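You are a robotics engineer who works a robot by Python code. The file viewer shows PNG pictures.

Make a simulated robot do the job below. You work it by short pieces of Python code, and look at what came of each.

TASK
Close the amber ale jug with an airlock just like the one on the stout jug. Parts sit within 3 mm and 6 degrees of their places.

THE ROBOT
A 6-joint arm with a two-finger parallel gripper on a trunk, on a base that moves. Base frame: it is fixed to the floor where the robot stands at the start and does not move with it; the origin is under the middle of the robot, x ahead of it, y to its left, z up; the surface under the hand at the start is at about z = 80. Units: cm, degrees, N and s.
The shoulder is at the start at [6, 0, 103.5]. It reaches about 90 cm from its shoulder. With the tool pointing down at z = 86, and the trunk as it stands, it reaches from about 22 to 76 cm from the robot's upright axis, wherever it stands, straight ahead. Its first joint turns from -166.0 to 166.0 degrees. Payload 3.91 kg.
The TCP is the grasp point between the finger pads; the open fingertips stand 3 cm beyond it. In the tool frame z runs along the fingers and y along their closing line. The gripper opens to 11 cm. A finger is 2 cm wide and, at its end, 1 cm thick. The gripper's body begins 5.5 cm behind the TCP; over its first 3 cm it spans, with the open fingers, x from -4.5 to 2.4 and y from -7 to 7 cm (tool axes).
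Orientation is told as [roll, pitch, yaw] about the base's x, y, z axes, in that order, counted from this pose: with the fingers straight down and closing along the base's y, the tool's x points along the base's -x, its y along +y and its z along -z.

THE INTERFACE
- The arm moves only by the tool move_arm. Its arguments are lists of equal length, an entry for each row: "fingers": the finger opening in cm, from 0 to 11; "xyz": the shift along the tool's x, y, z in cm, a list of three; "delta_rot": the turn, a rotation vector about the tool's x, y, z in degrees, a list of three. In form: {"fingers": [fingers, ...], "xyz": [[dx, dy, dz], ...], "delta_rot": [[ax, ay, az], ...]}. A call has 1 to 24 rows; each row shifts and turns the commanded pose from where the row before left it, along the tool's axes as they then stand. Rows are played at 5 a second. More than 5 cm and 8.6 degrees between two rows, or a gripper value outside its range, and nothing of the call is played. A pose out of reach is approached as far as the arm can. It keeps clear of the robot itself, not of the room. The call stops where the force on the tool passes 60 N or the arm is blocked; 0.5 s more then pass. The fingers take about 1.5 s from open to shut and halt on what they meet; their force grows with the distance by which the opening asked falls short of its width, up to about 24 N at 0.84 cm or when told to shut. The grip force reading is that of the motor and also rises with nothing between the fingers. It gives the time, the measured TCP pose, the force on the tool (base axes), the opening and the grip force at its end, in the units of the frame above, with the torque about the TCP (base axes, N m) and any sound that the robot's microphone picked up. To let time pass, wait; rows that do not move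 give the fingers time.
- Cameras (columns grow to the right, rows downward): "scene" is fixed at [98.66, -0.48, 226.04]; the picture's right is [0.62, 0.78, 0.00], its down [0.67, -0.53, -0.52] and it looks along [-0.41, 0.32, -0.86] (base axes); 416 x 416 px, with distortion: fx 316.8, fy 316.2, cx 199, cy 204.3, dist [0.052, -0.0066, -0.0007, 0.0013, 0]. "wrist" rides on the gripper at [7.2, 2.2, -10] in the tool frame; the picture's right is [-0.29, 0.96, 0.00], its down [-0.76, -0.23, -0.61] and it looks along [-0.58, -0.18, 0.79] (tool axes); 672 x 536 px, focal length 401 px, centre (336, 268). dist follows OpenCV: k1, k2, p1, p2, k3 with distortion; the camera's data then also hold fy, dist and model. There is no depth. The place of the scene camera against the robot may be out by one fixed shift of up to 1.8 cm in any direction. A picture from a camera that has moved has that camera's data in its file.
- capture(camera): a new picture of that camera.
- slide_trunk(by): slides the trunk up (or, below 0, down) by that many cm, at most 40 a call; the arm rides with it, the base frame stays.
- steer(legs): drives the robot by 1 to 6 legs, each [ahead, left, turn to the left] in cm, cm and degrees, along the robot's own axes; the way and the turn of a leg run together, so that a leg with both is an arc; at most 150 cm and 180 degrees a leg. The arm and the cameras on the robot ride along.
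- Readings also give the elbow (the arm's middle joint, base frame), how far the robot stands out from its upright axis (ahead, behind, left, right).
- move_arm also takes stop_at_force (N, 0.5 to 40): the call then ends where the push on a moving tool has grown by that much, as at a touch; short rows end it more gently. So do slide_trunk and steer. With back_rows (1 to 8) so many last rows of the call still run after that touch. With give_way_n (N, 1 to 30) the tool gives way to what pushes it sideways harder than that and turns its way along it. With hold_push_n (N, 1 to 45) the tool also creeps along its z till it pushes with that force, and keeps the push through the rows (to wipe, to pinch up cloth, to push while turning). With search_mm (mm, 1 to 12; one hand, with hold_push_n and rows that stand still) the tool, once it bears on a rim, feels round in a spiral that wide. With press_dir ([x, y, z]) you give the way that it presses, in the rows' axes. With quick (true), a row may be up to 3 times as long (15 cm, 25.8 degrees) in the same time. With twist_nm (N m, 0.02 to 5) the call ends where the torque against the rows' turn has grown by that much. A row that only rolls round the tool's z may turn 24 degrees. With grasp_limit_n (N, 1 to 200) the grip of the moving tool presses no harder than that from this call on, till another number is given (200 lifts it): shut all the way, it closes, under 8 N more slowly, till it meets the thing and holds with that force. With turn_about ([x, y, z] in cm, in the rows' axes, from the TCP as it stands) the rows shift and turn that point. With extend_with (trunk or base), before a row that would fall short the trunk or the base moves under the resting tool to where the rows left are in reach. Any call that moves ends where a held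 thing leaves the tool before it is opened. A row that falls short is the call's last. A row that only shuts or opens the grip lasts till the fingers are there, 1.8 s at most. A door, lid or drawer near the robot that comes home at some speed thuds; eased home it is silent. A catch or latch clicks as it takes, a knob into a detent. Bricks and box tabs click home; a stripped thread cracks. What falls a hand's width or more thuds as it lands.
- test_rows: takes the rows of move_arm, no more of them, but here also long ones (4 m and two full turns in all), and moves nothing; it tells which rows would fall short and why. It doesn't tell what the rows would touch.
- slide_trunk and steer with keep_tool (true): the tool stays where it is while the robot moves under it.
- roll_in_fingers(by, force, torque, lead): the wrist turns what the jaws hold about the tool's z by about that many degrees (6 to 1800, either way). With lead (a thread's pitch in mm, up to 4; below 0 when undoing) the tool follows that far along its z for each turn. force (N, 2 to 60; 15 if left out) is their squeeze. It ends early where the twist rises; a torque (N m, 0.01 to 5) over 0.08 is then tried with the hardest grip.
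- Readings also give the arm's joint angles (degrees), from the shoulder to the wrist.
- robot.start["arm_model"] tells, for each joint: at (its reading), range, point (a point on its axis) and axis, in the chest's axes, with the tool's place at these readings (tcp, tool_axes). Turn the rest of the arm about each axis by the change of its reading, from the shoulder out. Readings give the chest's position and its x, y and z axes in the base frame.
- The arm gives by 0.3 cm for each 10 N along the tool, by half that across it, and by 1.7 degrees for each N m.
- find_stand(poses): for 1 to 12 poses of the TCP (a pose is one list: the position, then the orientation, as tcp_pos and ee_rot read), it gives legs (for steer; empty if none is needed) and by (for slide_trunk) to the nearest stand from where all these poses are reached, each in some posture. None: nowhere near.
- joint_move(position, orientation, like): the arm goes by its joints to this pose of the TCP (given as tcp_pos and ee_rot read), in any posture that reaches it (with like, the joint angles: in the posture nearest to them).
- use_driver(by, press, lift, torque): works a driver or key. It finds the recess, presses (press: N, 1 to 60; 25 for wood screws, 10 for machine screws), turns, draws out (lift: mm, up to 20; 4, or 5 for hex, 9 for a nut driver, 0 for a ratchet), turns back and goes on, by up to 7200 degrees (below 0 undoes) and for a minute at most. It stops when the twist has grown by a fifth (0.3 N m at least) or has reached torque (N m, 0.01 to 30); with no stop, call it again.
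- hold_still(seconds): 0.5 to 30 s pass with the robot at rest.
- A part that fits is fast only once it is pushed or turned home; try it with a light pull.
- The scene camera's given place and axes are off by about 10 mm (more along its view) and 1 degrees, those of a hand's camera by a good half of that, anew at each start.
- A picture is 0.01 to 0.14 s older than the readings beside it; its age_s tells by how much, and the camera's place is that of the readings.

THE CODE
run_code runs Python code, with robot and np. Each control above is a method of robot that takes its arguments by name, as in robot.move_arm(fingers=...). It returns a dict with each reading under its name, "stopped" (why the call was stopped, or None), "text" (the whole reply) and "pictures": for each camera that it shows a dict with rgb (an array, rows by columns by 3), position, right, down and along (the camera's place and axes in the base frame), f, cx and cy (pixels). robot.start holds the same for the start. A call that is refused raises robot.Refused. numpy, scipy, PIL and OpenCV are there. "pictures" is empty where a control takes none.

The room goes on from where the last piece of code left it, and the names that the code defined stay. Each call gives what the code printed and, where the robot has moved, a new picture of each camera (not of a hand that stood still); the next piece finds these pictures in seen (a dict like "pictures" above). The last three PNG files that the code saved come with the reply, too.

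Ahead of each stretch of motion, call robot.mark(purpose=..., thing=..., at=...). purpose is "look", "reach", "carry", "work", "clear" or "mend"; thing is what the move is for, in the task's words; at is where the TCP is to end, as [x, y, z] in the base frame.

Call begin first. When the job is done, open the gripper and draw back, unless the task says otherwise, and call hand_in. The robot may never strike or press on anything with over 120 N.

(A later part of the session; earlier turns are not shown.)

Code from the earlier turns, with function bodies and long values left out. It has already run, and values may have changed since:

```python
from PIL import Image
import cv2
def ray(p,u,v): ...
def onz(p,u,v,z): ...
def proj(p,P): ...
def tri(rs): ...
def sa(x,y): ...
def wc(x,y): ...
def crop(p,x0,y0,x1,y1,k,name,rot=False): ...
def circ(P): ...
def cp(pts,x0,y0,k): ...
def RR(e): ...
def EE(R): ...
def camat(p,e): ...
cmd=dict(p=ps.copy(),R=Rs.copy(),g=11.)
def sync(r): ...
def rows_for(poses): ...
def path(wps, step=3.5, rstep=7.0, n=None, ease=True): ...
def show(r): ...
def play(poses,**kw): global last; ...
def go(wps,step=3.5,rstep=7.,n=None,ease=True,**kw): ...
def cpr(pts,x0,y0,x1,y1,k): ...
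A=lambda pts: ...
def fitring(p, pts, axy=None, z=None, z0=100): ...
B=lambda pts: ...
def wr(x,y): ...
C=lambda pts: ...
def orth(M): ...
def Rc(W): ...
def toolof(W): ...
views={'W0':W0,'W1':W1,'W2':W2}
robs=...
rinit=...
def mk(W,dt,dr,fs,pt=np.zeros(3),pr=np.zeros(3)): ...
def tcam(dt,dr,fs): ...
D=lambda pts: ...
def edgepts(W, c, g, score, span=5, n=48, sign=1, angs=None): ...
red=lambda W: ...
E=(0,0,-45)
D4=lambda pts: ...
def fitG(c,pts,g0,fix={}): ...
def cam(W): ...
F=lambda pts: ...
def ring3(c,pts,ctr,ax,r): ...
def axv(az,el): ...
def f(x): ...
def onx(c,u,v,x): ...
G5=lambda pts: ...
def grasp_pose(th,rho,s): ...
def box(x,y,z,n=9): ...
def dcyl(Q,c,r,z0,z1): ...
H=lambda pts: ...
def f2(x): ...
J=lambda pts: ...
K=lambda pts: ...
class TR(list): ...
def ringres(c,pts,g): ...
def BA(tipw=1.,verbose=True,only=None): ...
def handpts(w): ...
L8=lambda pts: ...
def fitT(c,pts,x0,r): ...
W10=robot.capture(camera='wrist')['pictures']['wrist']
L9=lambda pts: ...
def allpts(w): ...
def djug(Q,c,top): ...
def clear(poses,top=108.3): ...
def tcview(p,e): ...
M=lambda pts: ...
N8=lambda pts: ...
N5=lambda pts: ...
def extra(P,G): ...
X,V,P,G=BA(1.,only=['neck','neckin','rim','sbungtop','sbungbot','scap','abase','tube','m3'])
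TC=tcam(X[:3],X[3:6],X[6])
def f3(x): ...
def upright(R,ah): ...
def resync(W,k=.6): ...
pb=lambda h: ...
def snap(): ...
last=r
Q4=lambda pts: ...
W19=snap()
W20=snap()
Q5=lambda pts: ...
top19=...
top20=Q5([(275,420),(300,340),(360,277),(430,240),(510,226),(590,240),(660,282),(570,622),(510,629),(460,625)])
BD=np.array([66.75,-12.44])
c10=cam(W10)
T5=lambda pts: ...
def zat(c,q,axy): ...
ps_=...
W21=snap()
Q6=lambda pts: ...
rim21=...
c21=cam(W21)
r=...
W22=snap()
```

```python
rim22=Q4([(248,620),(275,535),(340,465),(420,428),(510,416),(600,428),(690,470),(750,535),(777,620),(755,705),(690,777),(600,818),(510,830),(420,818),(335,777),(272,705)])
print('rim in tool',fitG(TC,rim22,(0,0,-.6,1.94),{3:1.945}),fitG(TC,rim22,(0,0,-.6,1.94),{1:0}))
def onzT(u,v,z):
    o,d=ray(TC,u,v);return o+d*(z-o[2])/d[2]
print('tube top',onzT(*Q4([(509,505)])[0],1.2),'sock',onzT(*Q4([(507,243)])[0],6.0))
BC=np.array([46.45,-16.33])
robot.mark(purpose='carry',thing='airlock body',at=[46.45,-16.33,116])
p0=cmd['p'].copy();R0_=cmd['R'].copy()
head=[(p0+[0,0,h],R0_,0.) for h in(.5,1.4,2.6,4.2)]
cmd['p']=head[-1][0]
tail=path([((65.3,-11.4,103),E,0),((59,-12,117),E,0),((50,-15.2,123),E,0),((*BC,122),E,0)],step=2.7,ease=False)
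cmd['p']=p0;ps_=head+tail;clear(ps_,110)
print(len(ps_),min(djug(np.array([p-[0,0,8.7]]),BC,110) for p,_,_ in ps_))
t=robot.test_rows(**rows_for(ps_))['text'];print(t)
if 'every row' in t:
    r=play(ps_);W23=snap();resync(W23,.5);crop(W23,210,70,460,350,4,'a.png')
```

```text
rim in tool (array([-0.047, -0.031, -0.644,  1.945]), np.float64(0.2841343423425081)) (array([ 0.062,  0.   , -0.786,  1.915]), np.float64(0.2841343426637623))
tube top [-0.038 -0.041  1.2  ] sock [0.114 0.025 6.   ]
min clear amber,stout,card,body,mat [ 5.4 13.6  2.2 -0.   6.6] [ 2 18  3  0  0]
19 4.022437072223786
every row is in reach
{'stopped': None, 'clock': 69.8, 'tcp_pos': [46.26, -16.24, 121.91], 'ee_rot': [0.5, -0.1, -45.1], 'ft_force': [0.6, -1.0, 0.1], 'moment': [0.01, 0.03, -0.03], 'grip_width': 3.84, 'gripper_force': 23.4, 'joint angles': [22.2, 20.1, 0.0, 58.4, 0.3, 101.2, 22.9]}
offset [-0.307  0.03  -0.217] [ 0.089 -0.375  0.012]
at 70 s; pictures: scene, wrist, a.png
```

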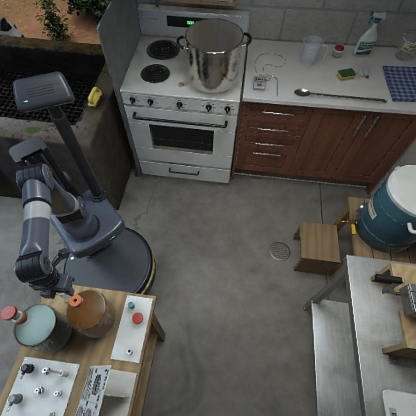

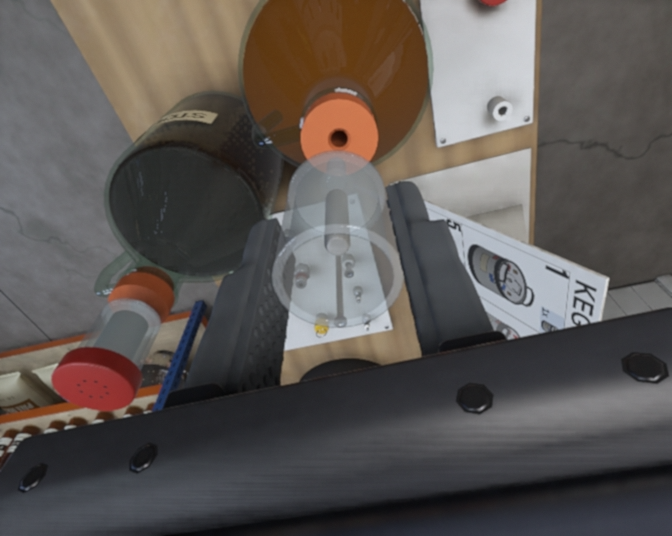

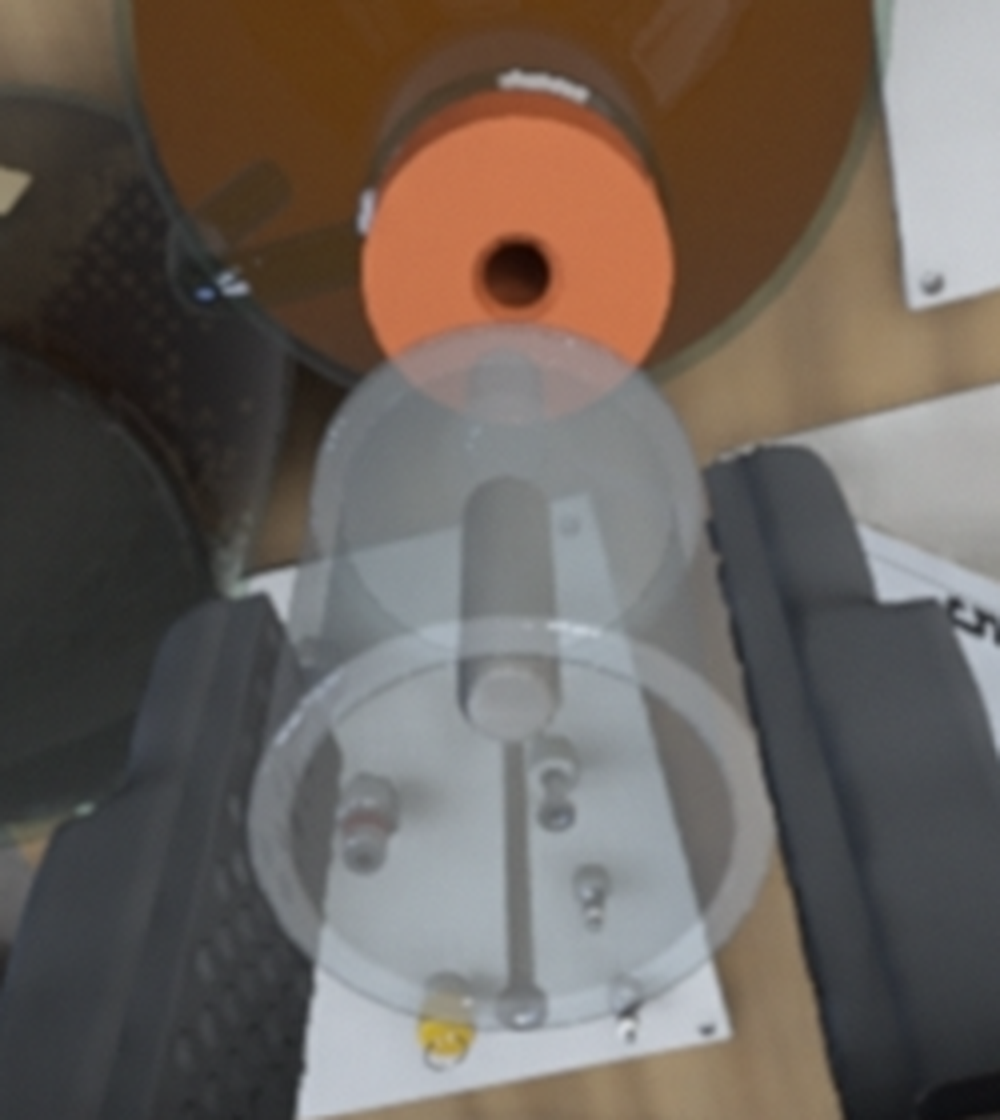

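```python
Q7=lambda pts:cp(pts,210,70,4)
top23=Q7([(362,265),(380,195),(440,135),(518,115),(595,133),(655,195),(674,270),(655,345),(590,402),(518,422),(445,402),(385,350)])
c23=cam(W23)
print(fitG(c23,top23,(*BC,110,2.09),{3:2.09}),fitG(c23,top23,(*BC,110,2.09),{2:109.95}),fitG(TC,top23,(0,0,12,2.09),{3:2.09}))
print('rim',fitG(TC,Q7([(248,820),(275,735),(340,665),(420,628),(510,616),(600,628),(690,670),(750,735),(777,820),(755,905),(690,977),(600,1018),(510,1030),(420,1018),(335,977),(272,905)]),(0,0,-.6,1.94),{3:1.945}))
print('cylbot',fitG(TC,Q7([(310,510),(330,430),(380,370),(440,335),(508,323),(580,335),(640,372),(690,440),(706,510)]),(0,0,4.7,1.94),{3:1.945}))
im=cv2.resize(W23['rgb'][140:215,305:370],None,fx=14,fy=14,interpolation=cv2.INTER_CUBIC).astype(float)
im=cv2.GaussianBlur(im,(0,0),5);im=np.clip((im-100)*4,0,255).astype(np.uint8)
for z in(6,7,8,8.6):
    q=proj(TC,[0,0,z])[0];cv2.circle(im,(int((q[0]-305+.5)*14),int((q[1]-140+.5)*14)),4,(255,255,0),-1);print(z,q)
Image.fromarray(im).save('a.png')
crop(W23,40,250,200,420,6,'b.png')
```

```text
(array([ 46.377, -16.194, 110.229,   2.09 ]), np.float64(0.3597733344321017)) (array([ 46.427, -16.276, 109.95 ,   2.117]), np.float64(0.35977333443633497)) (array([-0.052,  0.173, 11.562,  2.09 ]), np.float64(0.35292449204117626))
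rim (array([-0.047, -0.031, -0.644,  1.945]), np.float64(0.2841343423425081))
cylbot (array([0.053, 0.005, 4.425, 1.945]), np.float64(0.3686864416400544))
6 [336.589 182.906]
7 [336.416 173.365]
8 [336.258 164.638]
8.6 [336.17 159.75]
at 70 s; pictures: a.png, b.png
```

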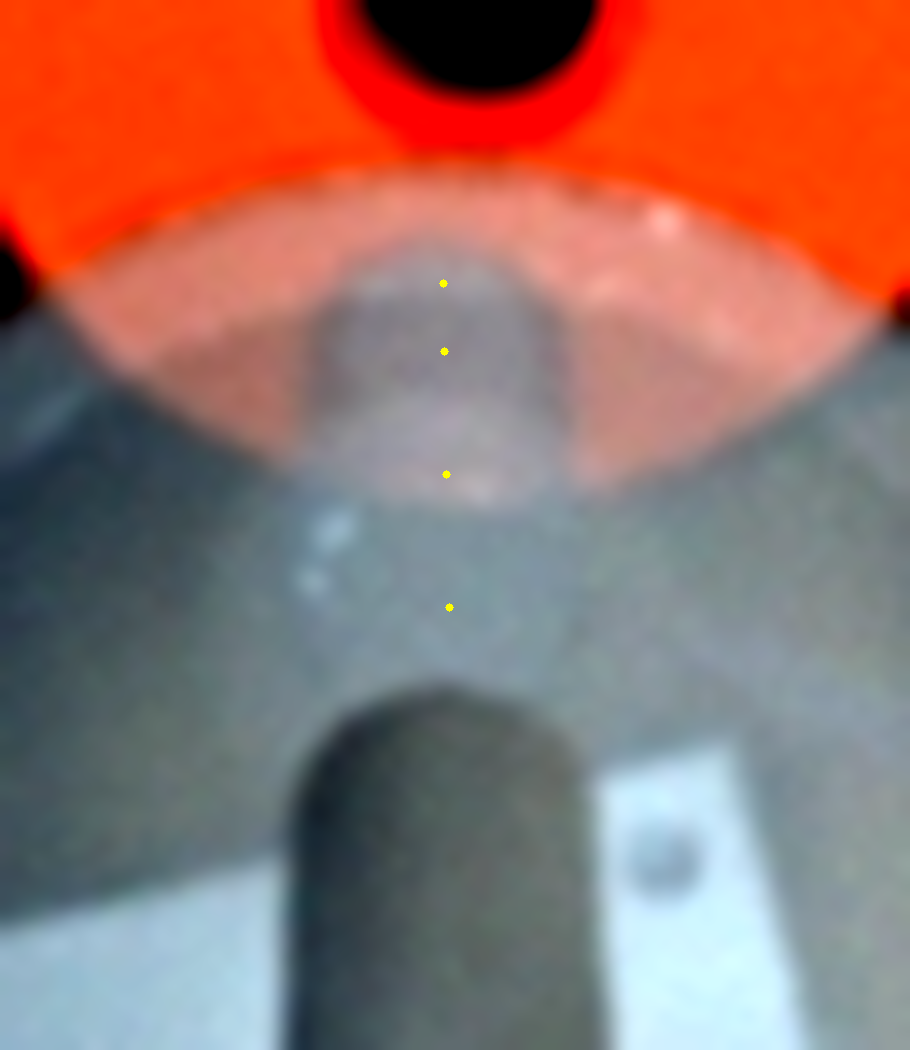

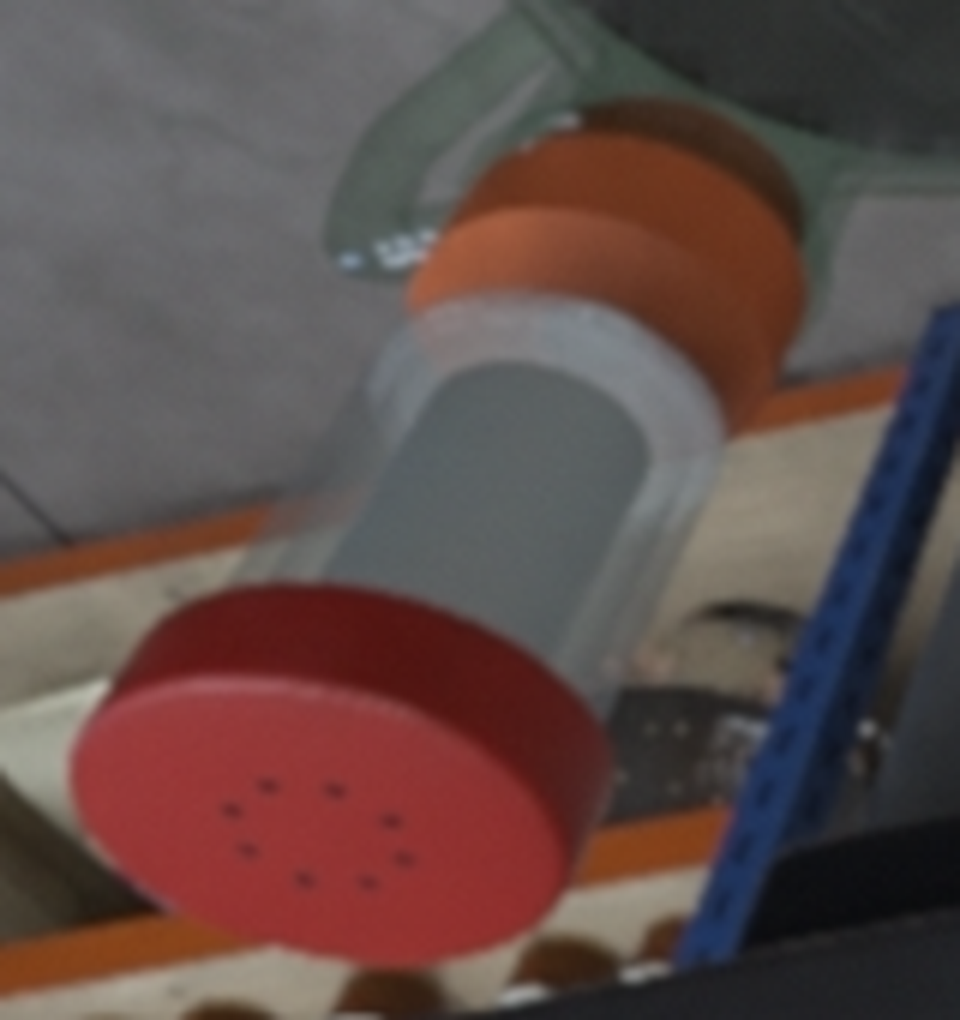

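```python
pp,RRr=toolof(W23);print(pp,EE(RRr),cmd['p'],EE(cmd['R']))
cmd['p']=(pp+np.array(last['tcp_pos']))/2;cmd['R']=orth(RRr+RR(last['ee_rot']))
r=go([((46.40,-16.24,118.8),E,0)],step=1.)
W24=snap();print(toolof(W24)[0],EE(toolof(W24)[1]))
crop(W24,260,90,420,260,6,'a.png')
im=cv2.resize(W24['rgb'][125:200,300:375],None,fx=13,fy=13,interpolation=cv2.INTER_CUBIC).astype(float)
im=cv2.GaussianBlur(im,(0,0),5);im=np.clip((im-80)*3,0,255).astype(np.uint8);Image.fromarray(im).save('b.png')
```

```text
[ 46.143 -16.3   121.783] [  0.328  -0.203 -44.989] [ 46.296 -16.315 121.892] [  0.164  -0.101 -44.994]
{'stopped': None, 'clock': 71.1, 'tcp_pos': [46.37, -16.42, 118.81], 'ee_rot': [-0.3, -0.2, -44.9], 'ft_force': [0.5, 0.3, 0.7], 'moment': [0.01, -0.01, 0.01], 'grip_width': 3.84, 'gripper_force': 23.6, 'joint angles': [22.0, 20.4, 0.0, 63.1, -0.2, 96.4, 23.0]}
[ 46.439 -16.52  118.77 ] [ -0.276  -0.234 -45.006]
at 71 s; pictures: scene, wrist, a.png, b.png
```

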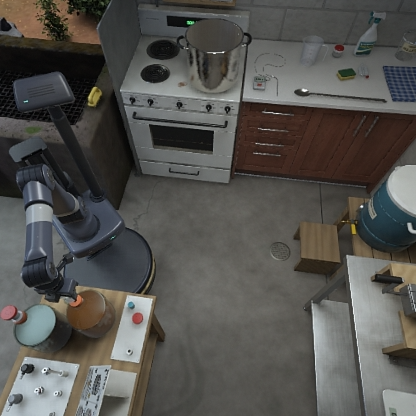

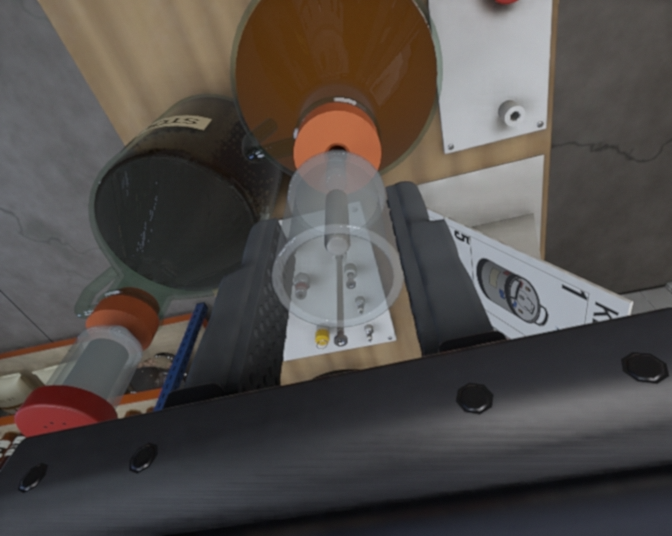

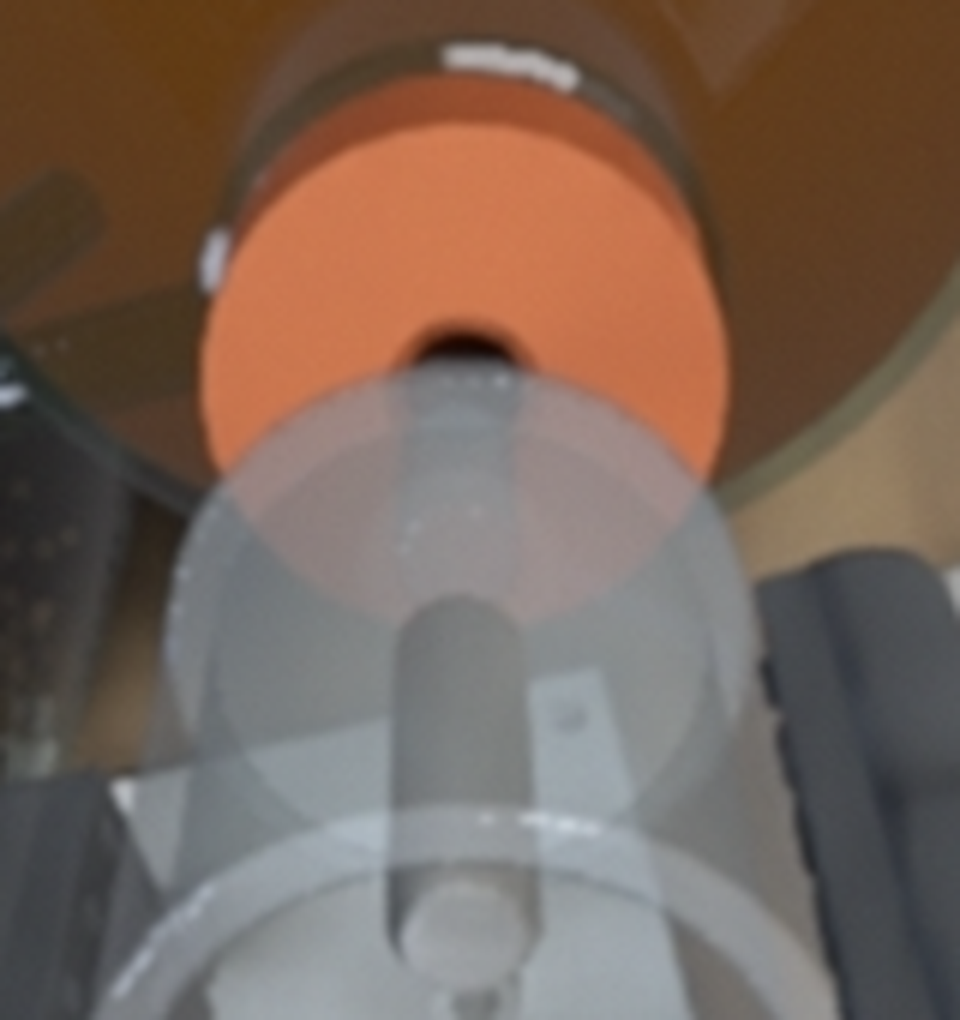

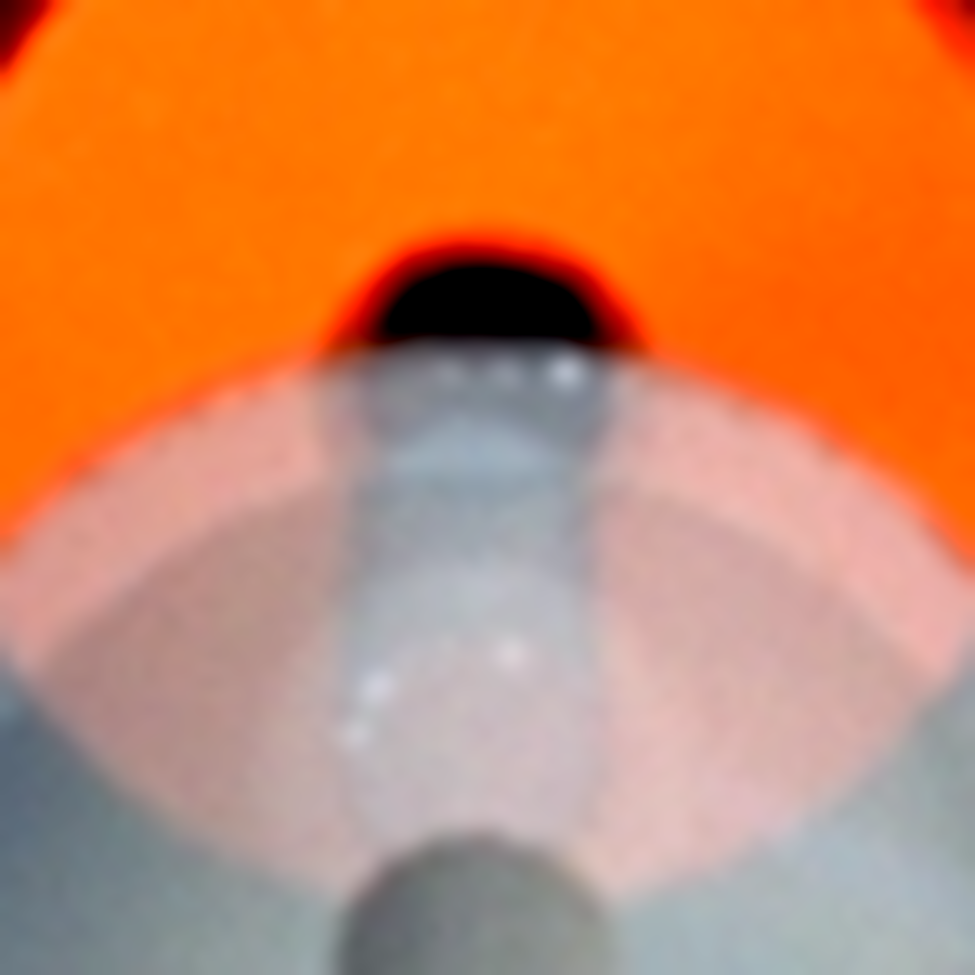

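```python
Q8=lambda pts:cp(pts,260,90,6)
top24=Q8([(201,375),(225,265),(290,180),(370,137),(465,120),(560,137),(640,185),(705,270),(730,375),(712,475),(225,475),(290,570),(370,617),(560,612),(650,560)])
g24=fitG(TC,top24,(0,0,9,2.09),{2:8.83});print(g24,fitG(TC,top24,(0,0,9,2.09),{3:2.10}),fitG(cam(W24),top24,(*BC,110,2.09),{2:109.95}))
pp,RRr=toolof(W24)
off=RRr@(g24[0][:3]-np.array([-.07,-.02,8.83]));print('shift',off)
off[2]=0;off*=.9
p0=cmd['p'].copy()
robot.mark(purpose='work',thing='airlock body',at=[46.4,-16.3,115.9])
r=go([(p0+off+[0,0,-.15],E,0),(p0+off+[0,0,-4.2],E,0)],step=.25,ease=False,stop_at_force=12)
W25=snap();print(toolof(W25)[0],EE(toolof(W25)[1]))
crop(W25,250,90,430,340,4,'a.png')
```

```text
(array([0.124, 0.086, 8.83 , 2.122]), np.float64(0.32771709091991097)) (array([0.197, 0.107, 8.633, 2.1  ]), np.float64(0.3277170908194345)) (array([ 46.406, -16.423, 109.95 ,   2.123]), np.float64(0.31471333639132787))
shift [-0.062  0.213 -0.001]
{'stopped': "stopped in row 17: the force on the tool changed by as much as was asked; the commanded pose now lies on the row's line, as far along as the tool got", 'clock': 75.0, 'tcp_pos': [46.45, -16.25, 116.13], 'ee_rot': [-0.3, -0.2, -44.9], 'ft_force': [0.2, -0.2, -0.4], 'moment': [0.03, -0.03, 0.0], 'grip_width': 3.84, 'gripper_force': 23.7, 'joint angles': [21.8, 20.3, 0.0, 68.0, -0.2, 91.5, 23.2]}
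['heard: snap, pop', "stopped in row 17: the force on the tool changed by as much as was asked; the commanded pose now lies on the row's line, as far along as the tool got"]
[ 46.486 -16.169 115.958] [ -0.244  -0.228 -45.067]
at 75 s; pictures: scene, wrist, a.png
```

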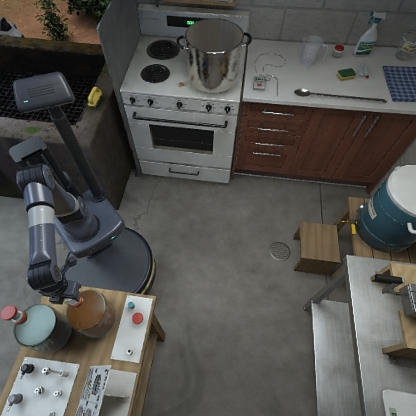

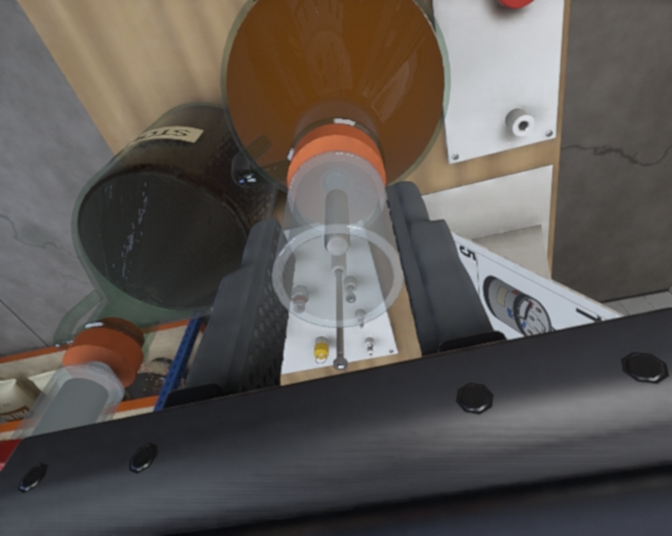

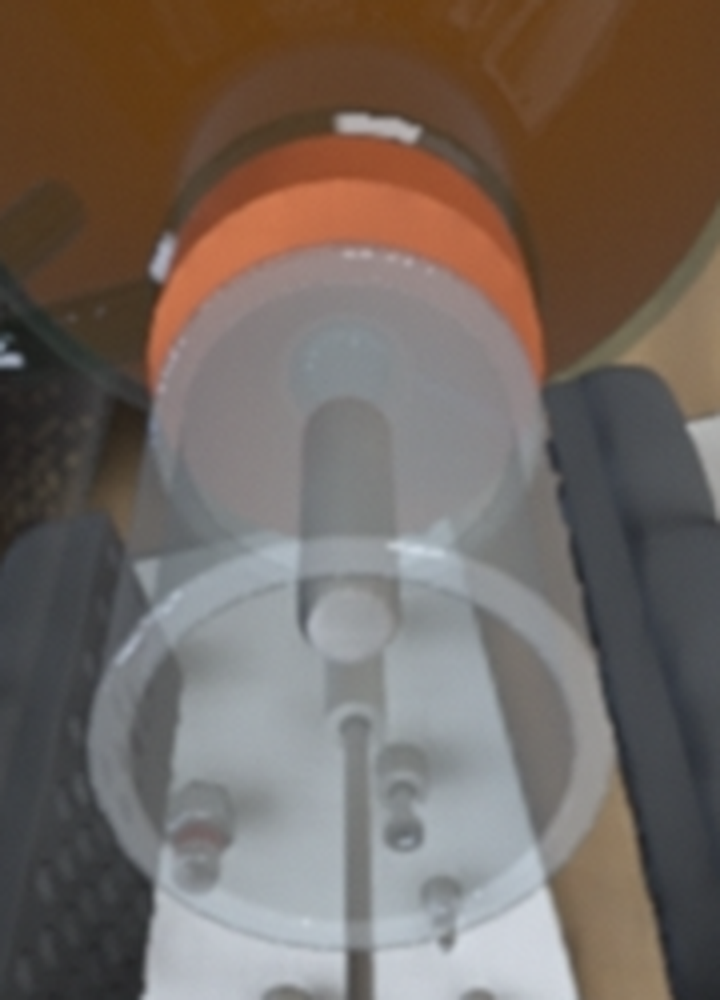

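```python
print(last['text'])
cmd['p']=np.array([46.46,-16.22,116.06]);cmd['R']=RR(last['ee_rot'])
r=robot.move_arm(fingers=[0]*12,xyz=[[0,0,0]]*12,delta_rot=[[0,0,0]]*12,hold_push_n=20);last=r;show(r)
W26=snap();print(toolof(W26)[0],EE(toolof(W26)[1]))
crop(W26,250,90,430,340,4,'a.png')
```

```text
clock: 75.0
tcp_pos: [46.45, -16.25, 116.13]
ee_rot: [-0.3, -0.2, -44.9]
ft_force: [0.2, -0.2, -0.4]
moment: [0.03, -0.03, 0.0]
grip_width: 3.84
gripper_force: 23.7
joint angles: [21.8, 20.3, 0.0, 68.0, -0.2, 91.5, 23.2]
elbow: [15.17, -3.45, 138.83]
joints allow a turn about the tool's z of: [140.0, -190.0]
trunk travel left (down, up): [-47.5, 11.5]
robot x, y, heading: [0.1, -0.13, 0.3]
stands out: [52.1, 29.6, 29.6, 29.6]
chest position: [0.05, 0.05, 103.47]
chest axes: [[1.0, 0.0, -0.0006], [0.0, 1.0, -0.0001], [0.0006, 0.0001, 1.0]]
heard: snap, pop
stopped in row 17: the force on the tool changed by as much as was asked; the commanded pose now lies on the row's line, as far along as the tool got
{'stopped': None, 'clock': 77.7, 'tcp_pos': [46.4, -16.25, 116.12], 'ee_rot': [0.0, -0.3, -44.9], 'ft_force': [1.5, -2.0, 20.5], 'moment': [0.05, 0.04, 0.04], 'grip_width': 3.84, 'gripper_force': 23.8, 'joint angles': [21.8, 20.3, 0.0, 68.1, -0.1, 91.3, 23.2]}
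['mean force: [1.01, -1.09, 18.27]']
[ 46.451 -16.325 115.978] [ -0.09   -0.354 -45.062]
at 78 s; pictures: scene, wrist, a.png
```

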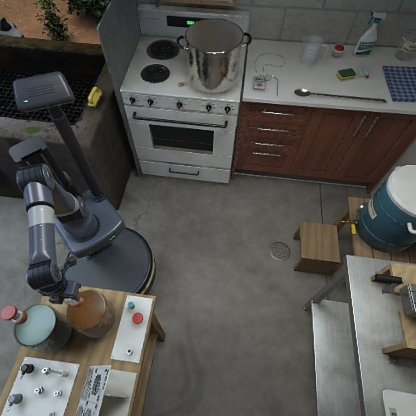

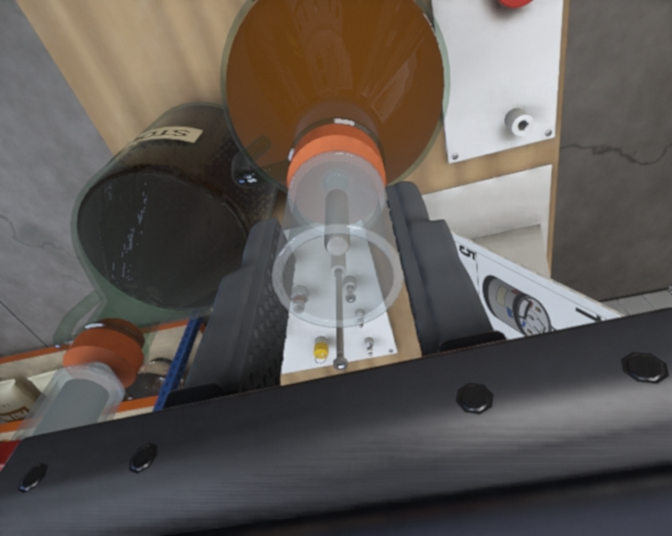

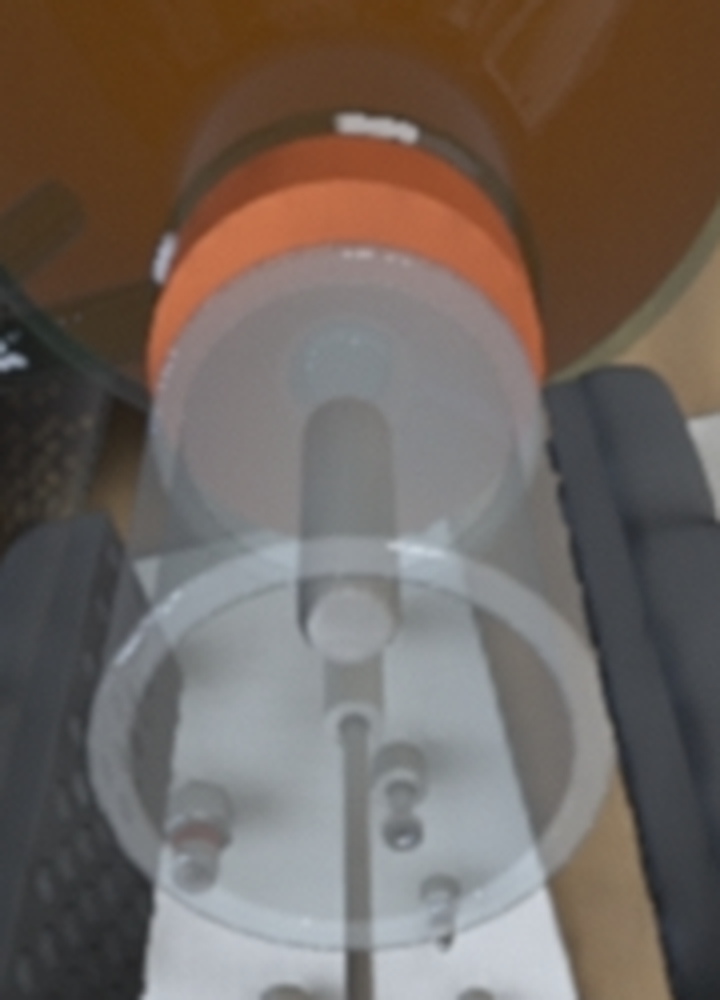

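```python
def rel(dz,g=0.,n=3,still=4,dx=0,dy=0,**kw):
    global last
    r=robot.move_arm(fingers=[g]*(n+still),xyz=[[dx/n,dy/n,dz/n]]*n+[[0,0,0]]*still,delta_rot=[[0,0,0]]*(n+still),**kw);last=r;cmd['g']=g;show(r);return r
r=rel(-.55)
import re
def meanF(r):
    m=re.search(r'mean force: \[(.*?)\]',r['text']);return np.array([float(v) for v in m.group(1).split(',')])
Fz=meanF(r)[2]
r=rel(-(Fz+4)*0.03,n=2)
W27=snap();print(toolof(W27)[0],EE(toolof(W27)[1]))
crop(W27,250,90,430,340,4,'a.png')
```

```text
{'stopped': None, 'clock': 79.2, 'tcp_pos': [46.41, -16.25, 116.12], 'ee_rot': [-0.2, -0.2, -45.1], 'ft_force': [1.2, -2.1, 9.2], 'moment': [-0.01, -0.06, 0.0], 'grip_width': 3.84, 'gripper_force': 24.4, 'joint angles': [21.8, 20.3, 0.0, 68.1, -0.2, 91.4, 23.2]}
['mean force: [1.23, -1.58, 9.18]']
{'stopped': None, 'clock': 80.5, 'tcp_pos': [46.41, -16.28, 116.15], 'ee_rot': [0.0, 0.0, -45.1], 'ft_force': [1.9, 0.5, -1.9], 'moment': [0.03, -0.14, 0.01], 'grip_width': 3.84, 'gripper_force': 24.0, 'joint angles': [21.9, 20.2, 0.0, 68.1, 0.0, 91.6, 23.1]}
['mean force: [1.95, 0.05, -1.86]']
[ 46.491 -16.254 115.92 ] [ -0.05   -0.148 -45.06 ]
at 81 s; pictures: scene, wrist, a.png
```

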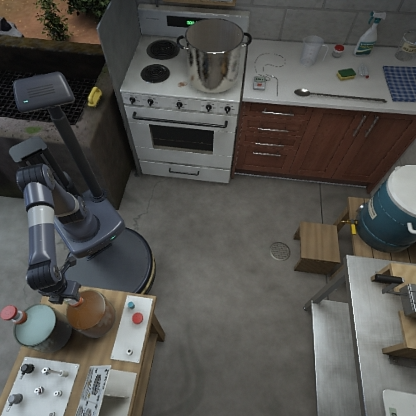

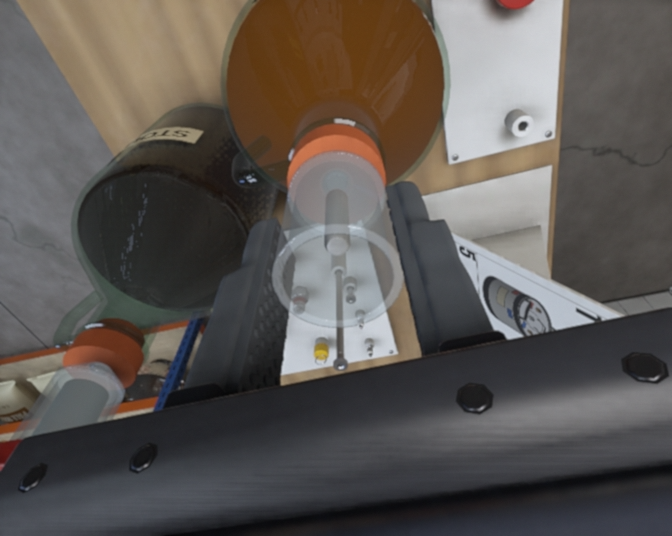

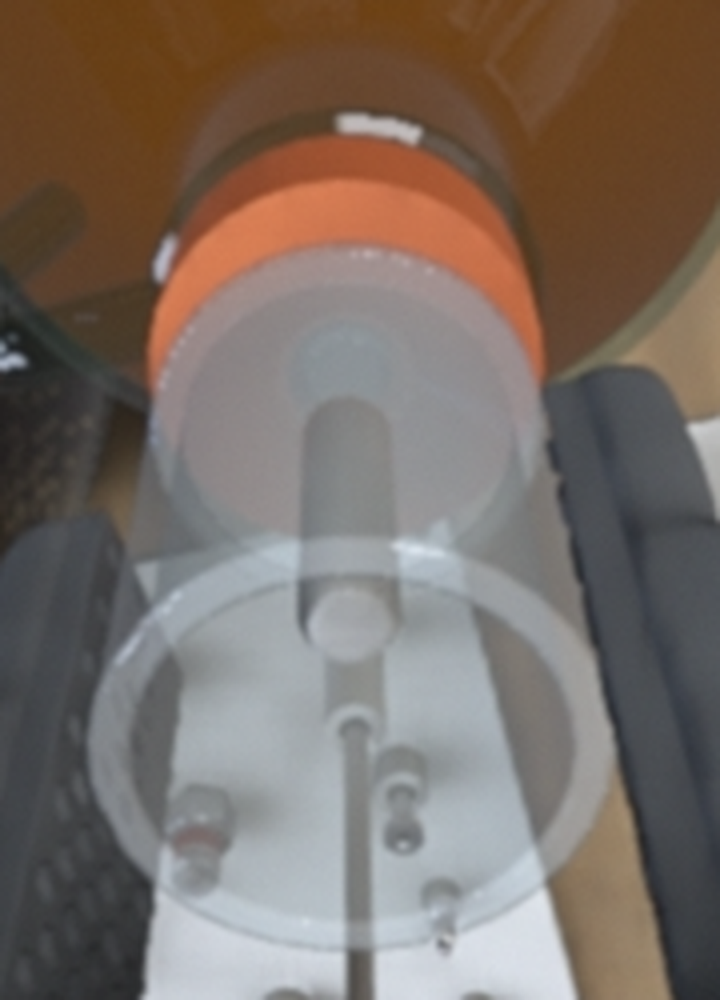

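```python
d=RR(last['ee_rot']).T@np.array([.04,0,.13])
r=rel(d[2],n=2,dx=d[0],dy=d[1])
W28=snap();print(toolof(W28)[0],EE(toolof(W28)[1]))
def shift(a,b,box):
    x0,y0,x1,y1=box;g=lambda W:cv2.cvtColor(W['rgb'][y0:y1,x0:x1],cv2.COLOR_RGB2GRAY).astype(np.float32)
    w=np.eye(2,3,dtype=np.float32);cv2.findTransformECC(g(a),g(b),w,cv2.MOTION_TRANSLATION);return w[:,2]
for W in(W25,W27,W28): print(shift(W26,W,(300,105,380,150)),shift(W26,W,(60,310,160,380)),shift(W26,W,(310,215,370,260)))
```

```text
{'stopped': None, 'clock': 81.8, 'tcp_pos': [46.44, -16.29, 116.37], 'ee_rot': [-0.2, -0.1, -45.0], 'ft_force': [1.3, -0.5, -1.2], 'moment': [-0.08, -0.12, 0.04], 'grip_width': 3.84, 'gripper_force': 23.9, 'joint angles': [21.8, 20.3, 0.0, 67.7, -0.2, 91.9, 23.3]}
['mean force: [1.26, -1.02, -1.07]']
[ 46.419 -16.215 116.206] [ -0.253  -0.132 -45.016]
[ 0.066 -0.127] [-0.129 -0.515] [ 0.024 -0.014]
[ 0.314 -0.075] [0.06  0.371] [0.048 0.067]
[ 0.231 -0.637] [ 1.161 -1.751] [ 0.116 -0.012]
at 82 s; pictures: scene, wrist
```

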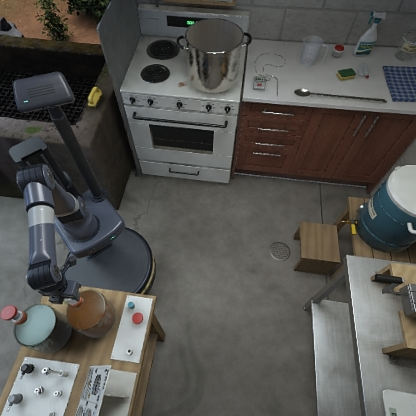

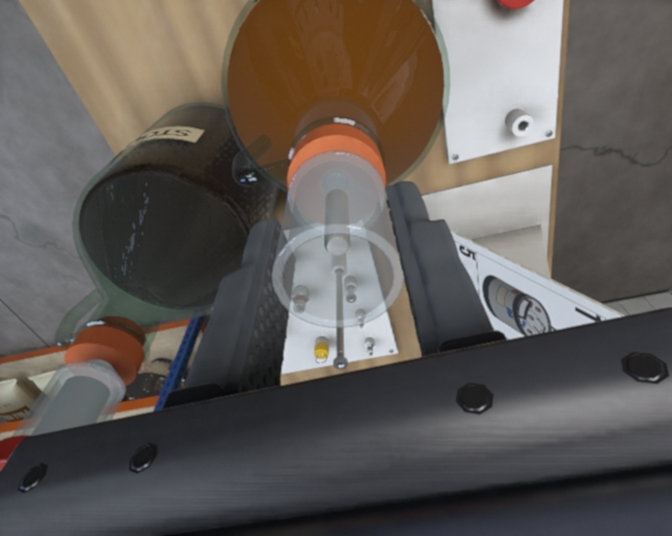

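```python
from scipy.ndimage import gaussian_filter1d
for n,W in(('25',W25),('26',W26),('27',W27),('28',W28)):
    pr=W['rgb'][105:165,318:332].astype(float).mean(1)
    out=[]
    for ch,(a_,b_) in ((pr[:,0]-pr[:,2],(15,27)),(pr[:,0],(26,37)),(pr[:,2],(42,56))):
        u=np.interp(np.arange(0,59,.05),np.arange(60),ch);d=gaussian_filter1d(u,20,order=1);out.append(105+a_+np.argmax(d[a_*20:b_*20])*.05)
    hl=W['rgb'][112:130,332:358,2].astype(float);hl=np.clip(hl-110,0,None)
    print(n,np.round(out,2),'neck highlight',(112+(hl.sum(1)*np.arange(18)).sum()/hl.sum()).round(2))
Image.fromarray(np.hstack([W26['rgb'][105:185,280:395],W28['rgb'][105:185,280:395]])).resize((1380,480),Image.LANCZOS).save('a.png')
```

```text
25 [124.6  135.9  152.15] neck highlight 121.3
26 [124.6  135.95 152.25] neck highlight 121.39
27 [124.65 135.9  152.3 ] neck highlight 121.42
28 [124.6 135.9 152.3] neck highlight 120.69
at 82 s; pictures: a.png
```

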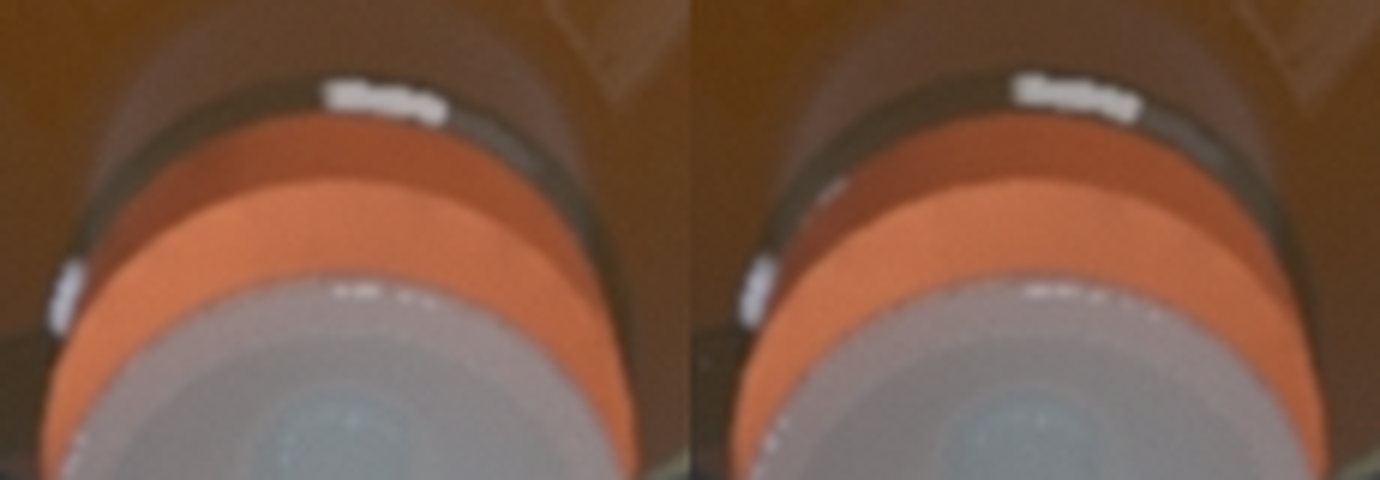

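```python
r=robot.move_arm(fingers=[0]*14,xyz=[[0,0,0]]*14,delta_rot=[[0,0,0]]*14,hold_push_n=33);last=r;show(r)
W29=snap();print(toolof(W29)[0],EE(toolof(W29)[1]))
```

```text
{'stopped': None, 'clock': 84.9, 'tcp_pos': [46.28, -16.18, 114.54], 'ee_rot': [0.2, -0.5, -45.0], 'ft_force': [2.1, 1.1, 28.4], 'moment': [0.01, 0.01, 0.04], 'grip_width': 3.84, 'gripper_force': 23.9, 'joint angles': [21.9, 20.4, 0.0, 70.5, 0.0, 88.6, 23.1]}
['mean force: [0.83, 0.3, 23.91]']
[ 46.231 -16.187 114.523] [  0.041  -0.596 -45.026]
at 85 s; pictures: scene, wrist
```

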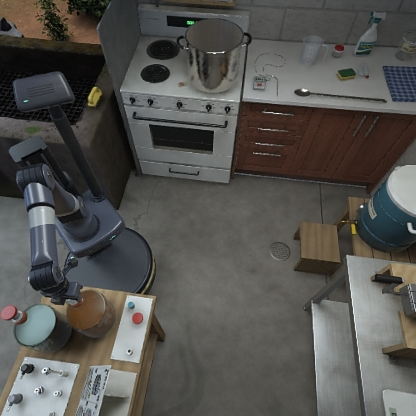

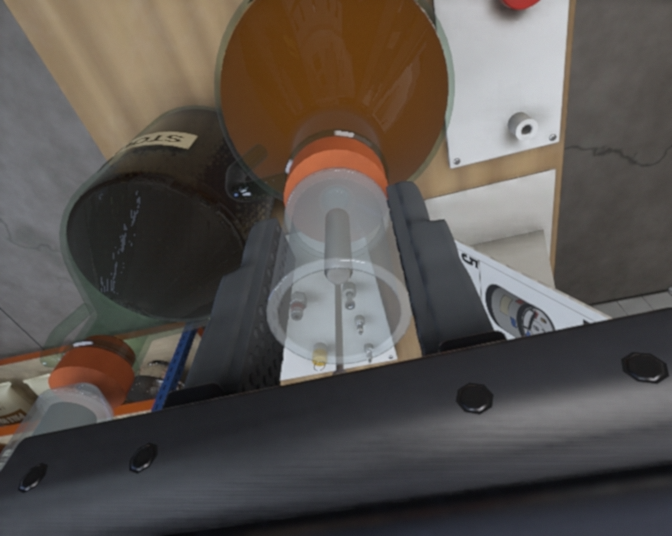

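```python
robot.mark(purpose='mend',thing='bung',at=[46.3,-16.2,114.5])
r=rel(-1.9,n=4,still=3)
W30=snap();print(toolof(W30)[0],EE(toolof(W30)[1]))
crop(W30,250,100,430,380,4,'a.png')
```

```text
{'stopped': None, 'clock': 86.4, 'tcp_pos': [46.46, -16.35, 115.21], 'ee_rot': [-0.2, 0.1, -45.0], 'ft_force': [-0.3, 0.6, 0.0], 'moment': [-0.01, 0.02, -0.02], 'grip_width': 3.83, 'gripper_force': 24.1, 'joint angles': [21.9, 20.6, 0.0, 69.1, -0.1, 90.5, 23.1]}
['mean force: [0.67, 0.09, -0.82]']
[ 46.578 -16.281 115.193] [ -0.186   0.113 -45.089]
at 86 s; pictures: scene, wrist, a.png
```

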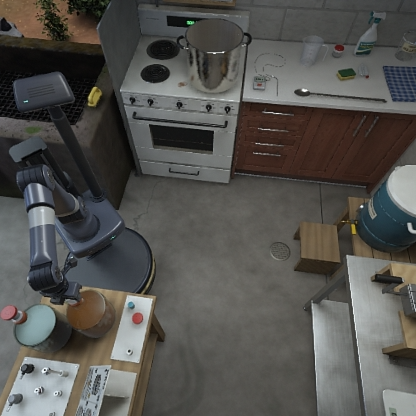

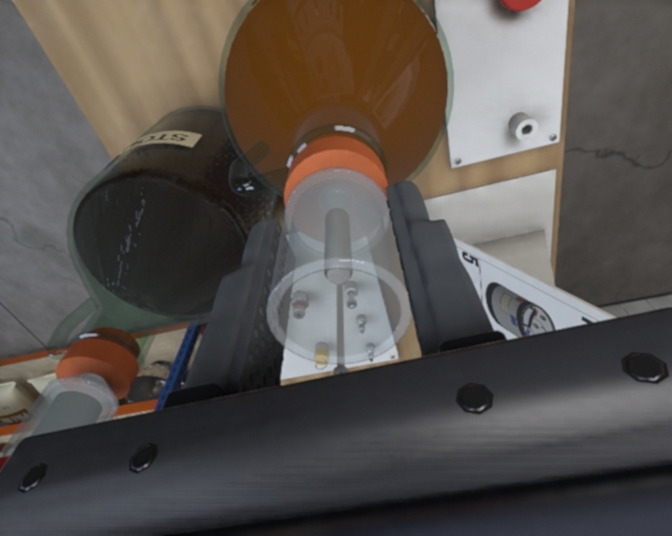

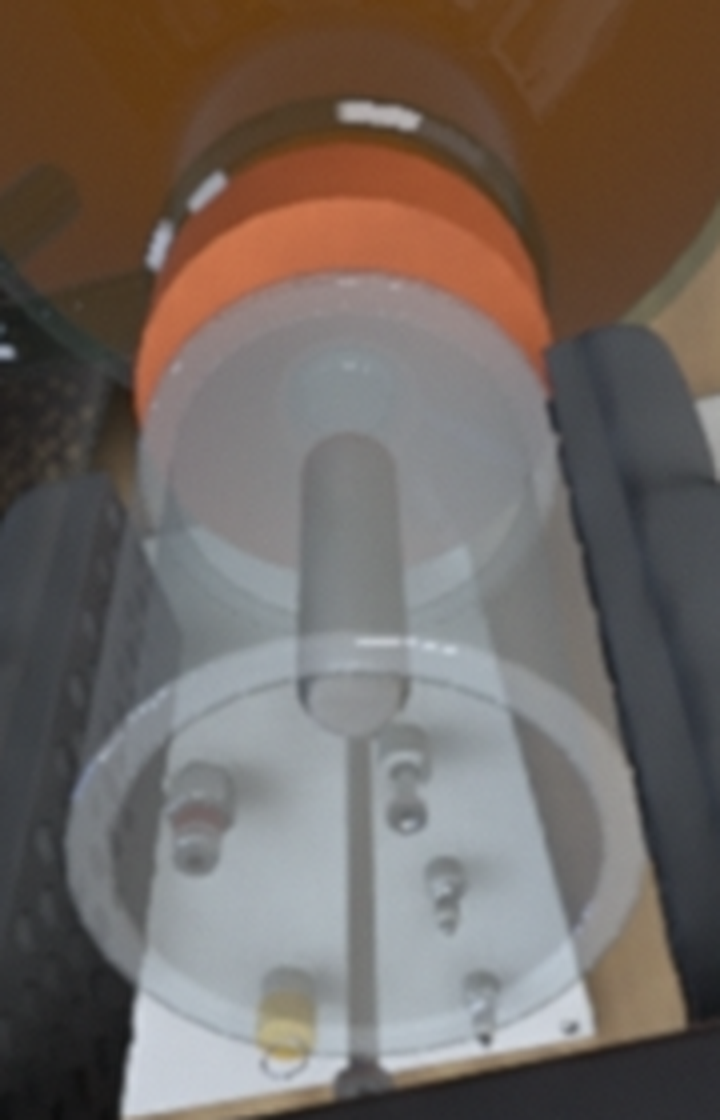

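```python
r=robot.move_arm(fingers=[0]*12,xyz=[[0,0,.25]]*3+[[0,0,0]]*9,delta_rot=[[0,0,0]]*12,hold_push_n=22);last=r;show(r)
W31=snap();print(toolof(W31)[0],EE(toolof(W31)[1]))
```

```text
{'stopped': None, 'clock': 89.0, 'tcp_pos': [46.32, -16.24, 114.55], 'ee_rot': [0.1, -0.5, -45.0], 'ft_force': [0.9, 1.4, 22.4], 'moment': [-0.01, -0.03, -0.03], 'grip_width': 3.83, 'gripper_force': 24.0, 'joint angles': [21.9, 20.5, 0.0, 70.5, -0.1, 88.7, 23.1]}
['mean force: [0.65, 1.47, 22.51]']
[ 46.319 -16.288 114.68 ] [ -0.061  -0.378 -44.962]
at 89 s; pictures: scene, wrist
```

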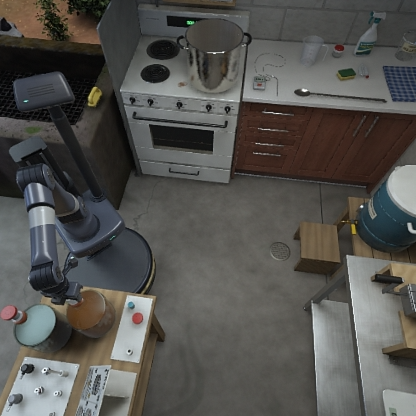

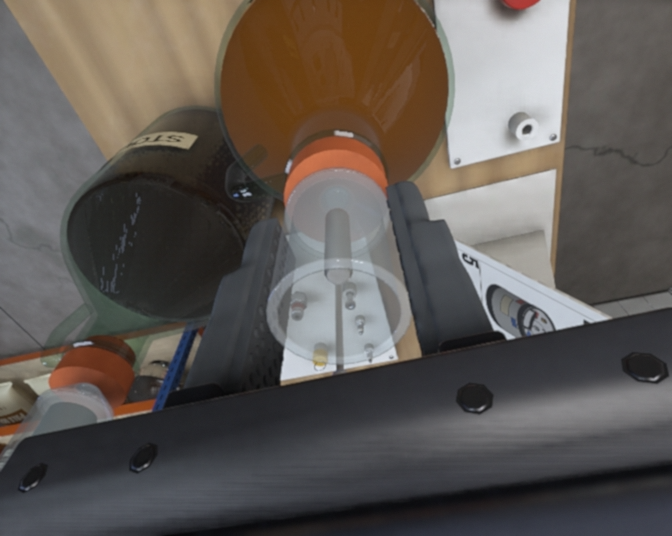

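```python
r=robot.move_arm(fingers=[0,0,5,5,5],xyz=[[0,0,-.4],[0,0,-.35],[0,0,0],[0,0,0],[0,0,0]],delta_rot=[[0,0,0]]*5);last=r;show(r);cmd['g']=5.
W32=snap();pp,RRr=toolof(W32);cmd['p']=(pp+np.array(r['tcp_pos']))/2;cmd['R']=orth(RRr+RR(r['ee_rot']))
BC=np.array([46.44,-16.32])
r=go([((*BC,119.9),E,5.),((*BC,120.4),E,2.8)],step=1.5,n=8)
W33=snap();resync(W33,.5)
crop(W33,230,90,450,330,4,'a.png')
```

```text
{'stopped': None, 'clock': 90.7, 'tcp_pos': [46.28, -16.19, 114.28], 'ee_rot': [0.0, 0.0, -45.1], 'ft_force': [-0.1, -0.1, 0.5], 'moment': [0.04, 0.01, 0.0], 'grip_width': 5.02, 'gripper_force': 0.0, 'joint angles': [21.9, 20.5, 0.0, 70.8, 0.0, 88.8, 23.1]}
['mean force: [0.03, -0.06, 0.05]']
{'stopped': None, 'clock': 92.6, 'tcp_pos': [46.64, -16.41, 120.43], 'ee_rot': [0.0, -0.1, -45.1], 'ft_force': [-0.1, -0.2, -0.2], 'moment': [-0.02, 0.0, 0.01], 'grip_width': 2.82, 'gripper_force': 0.0, 'joint angles': [22.1, 20.7, 0.0, 60.1, 0.0, 99.3, 23.0]}
offset [ 0.117 -0.085  0.159] [-0.082  0.004 -0.065]
at 93 s; pictures: scene, wrist, a.png
```

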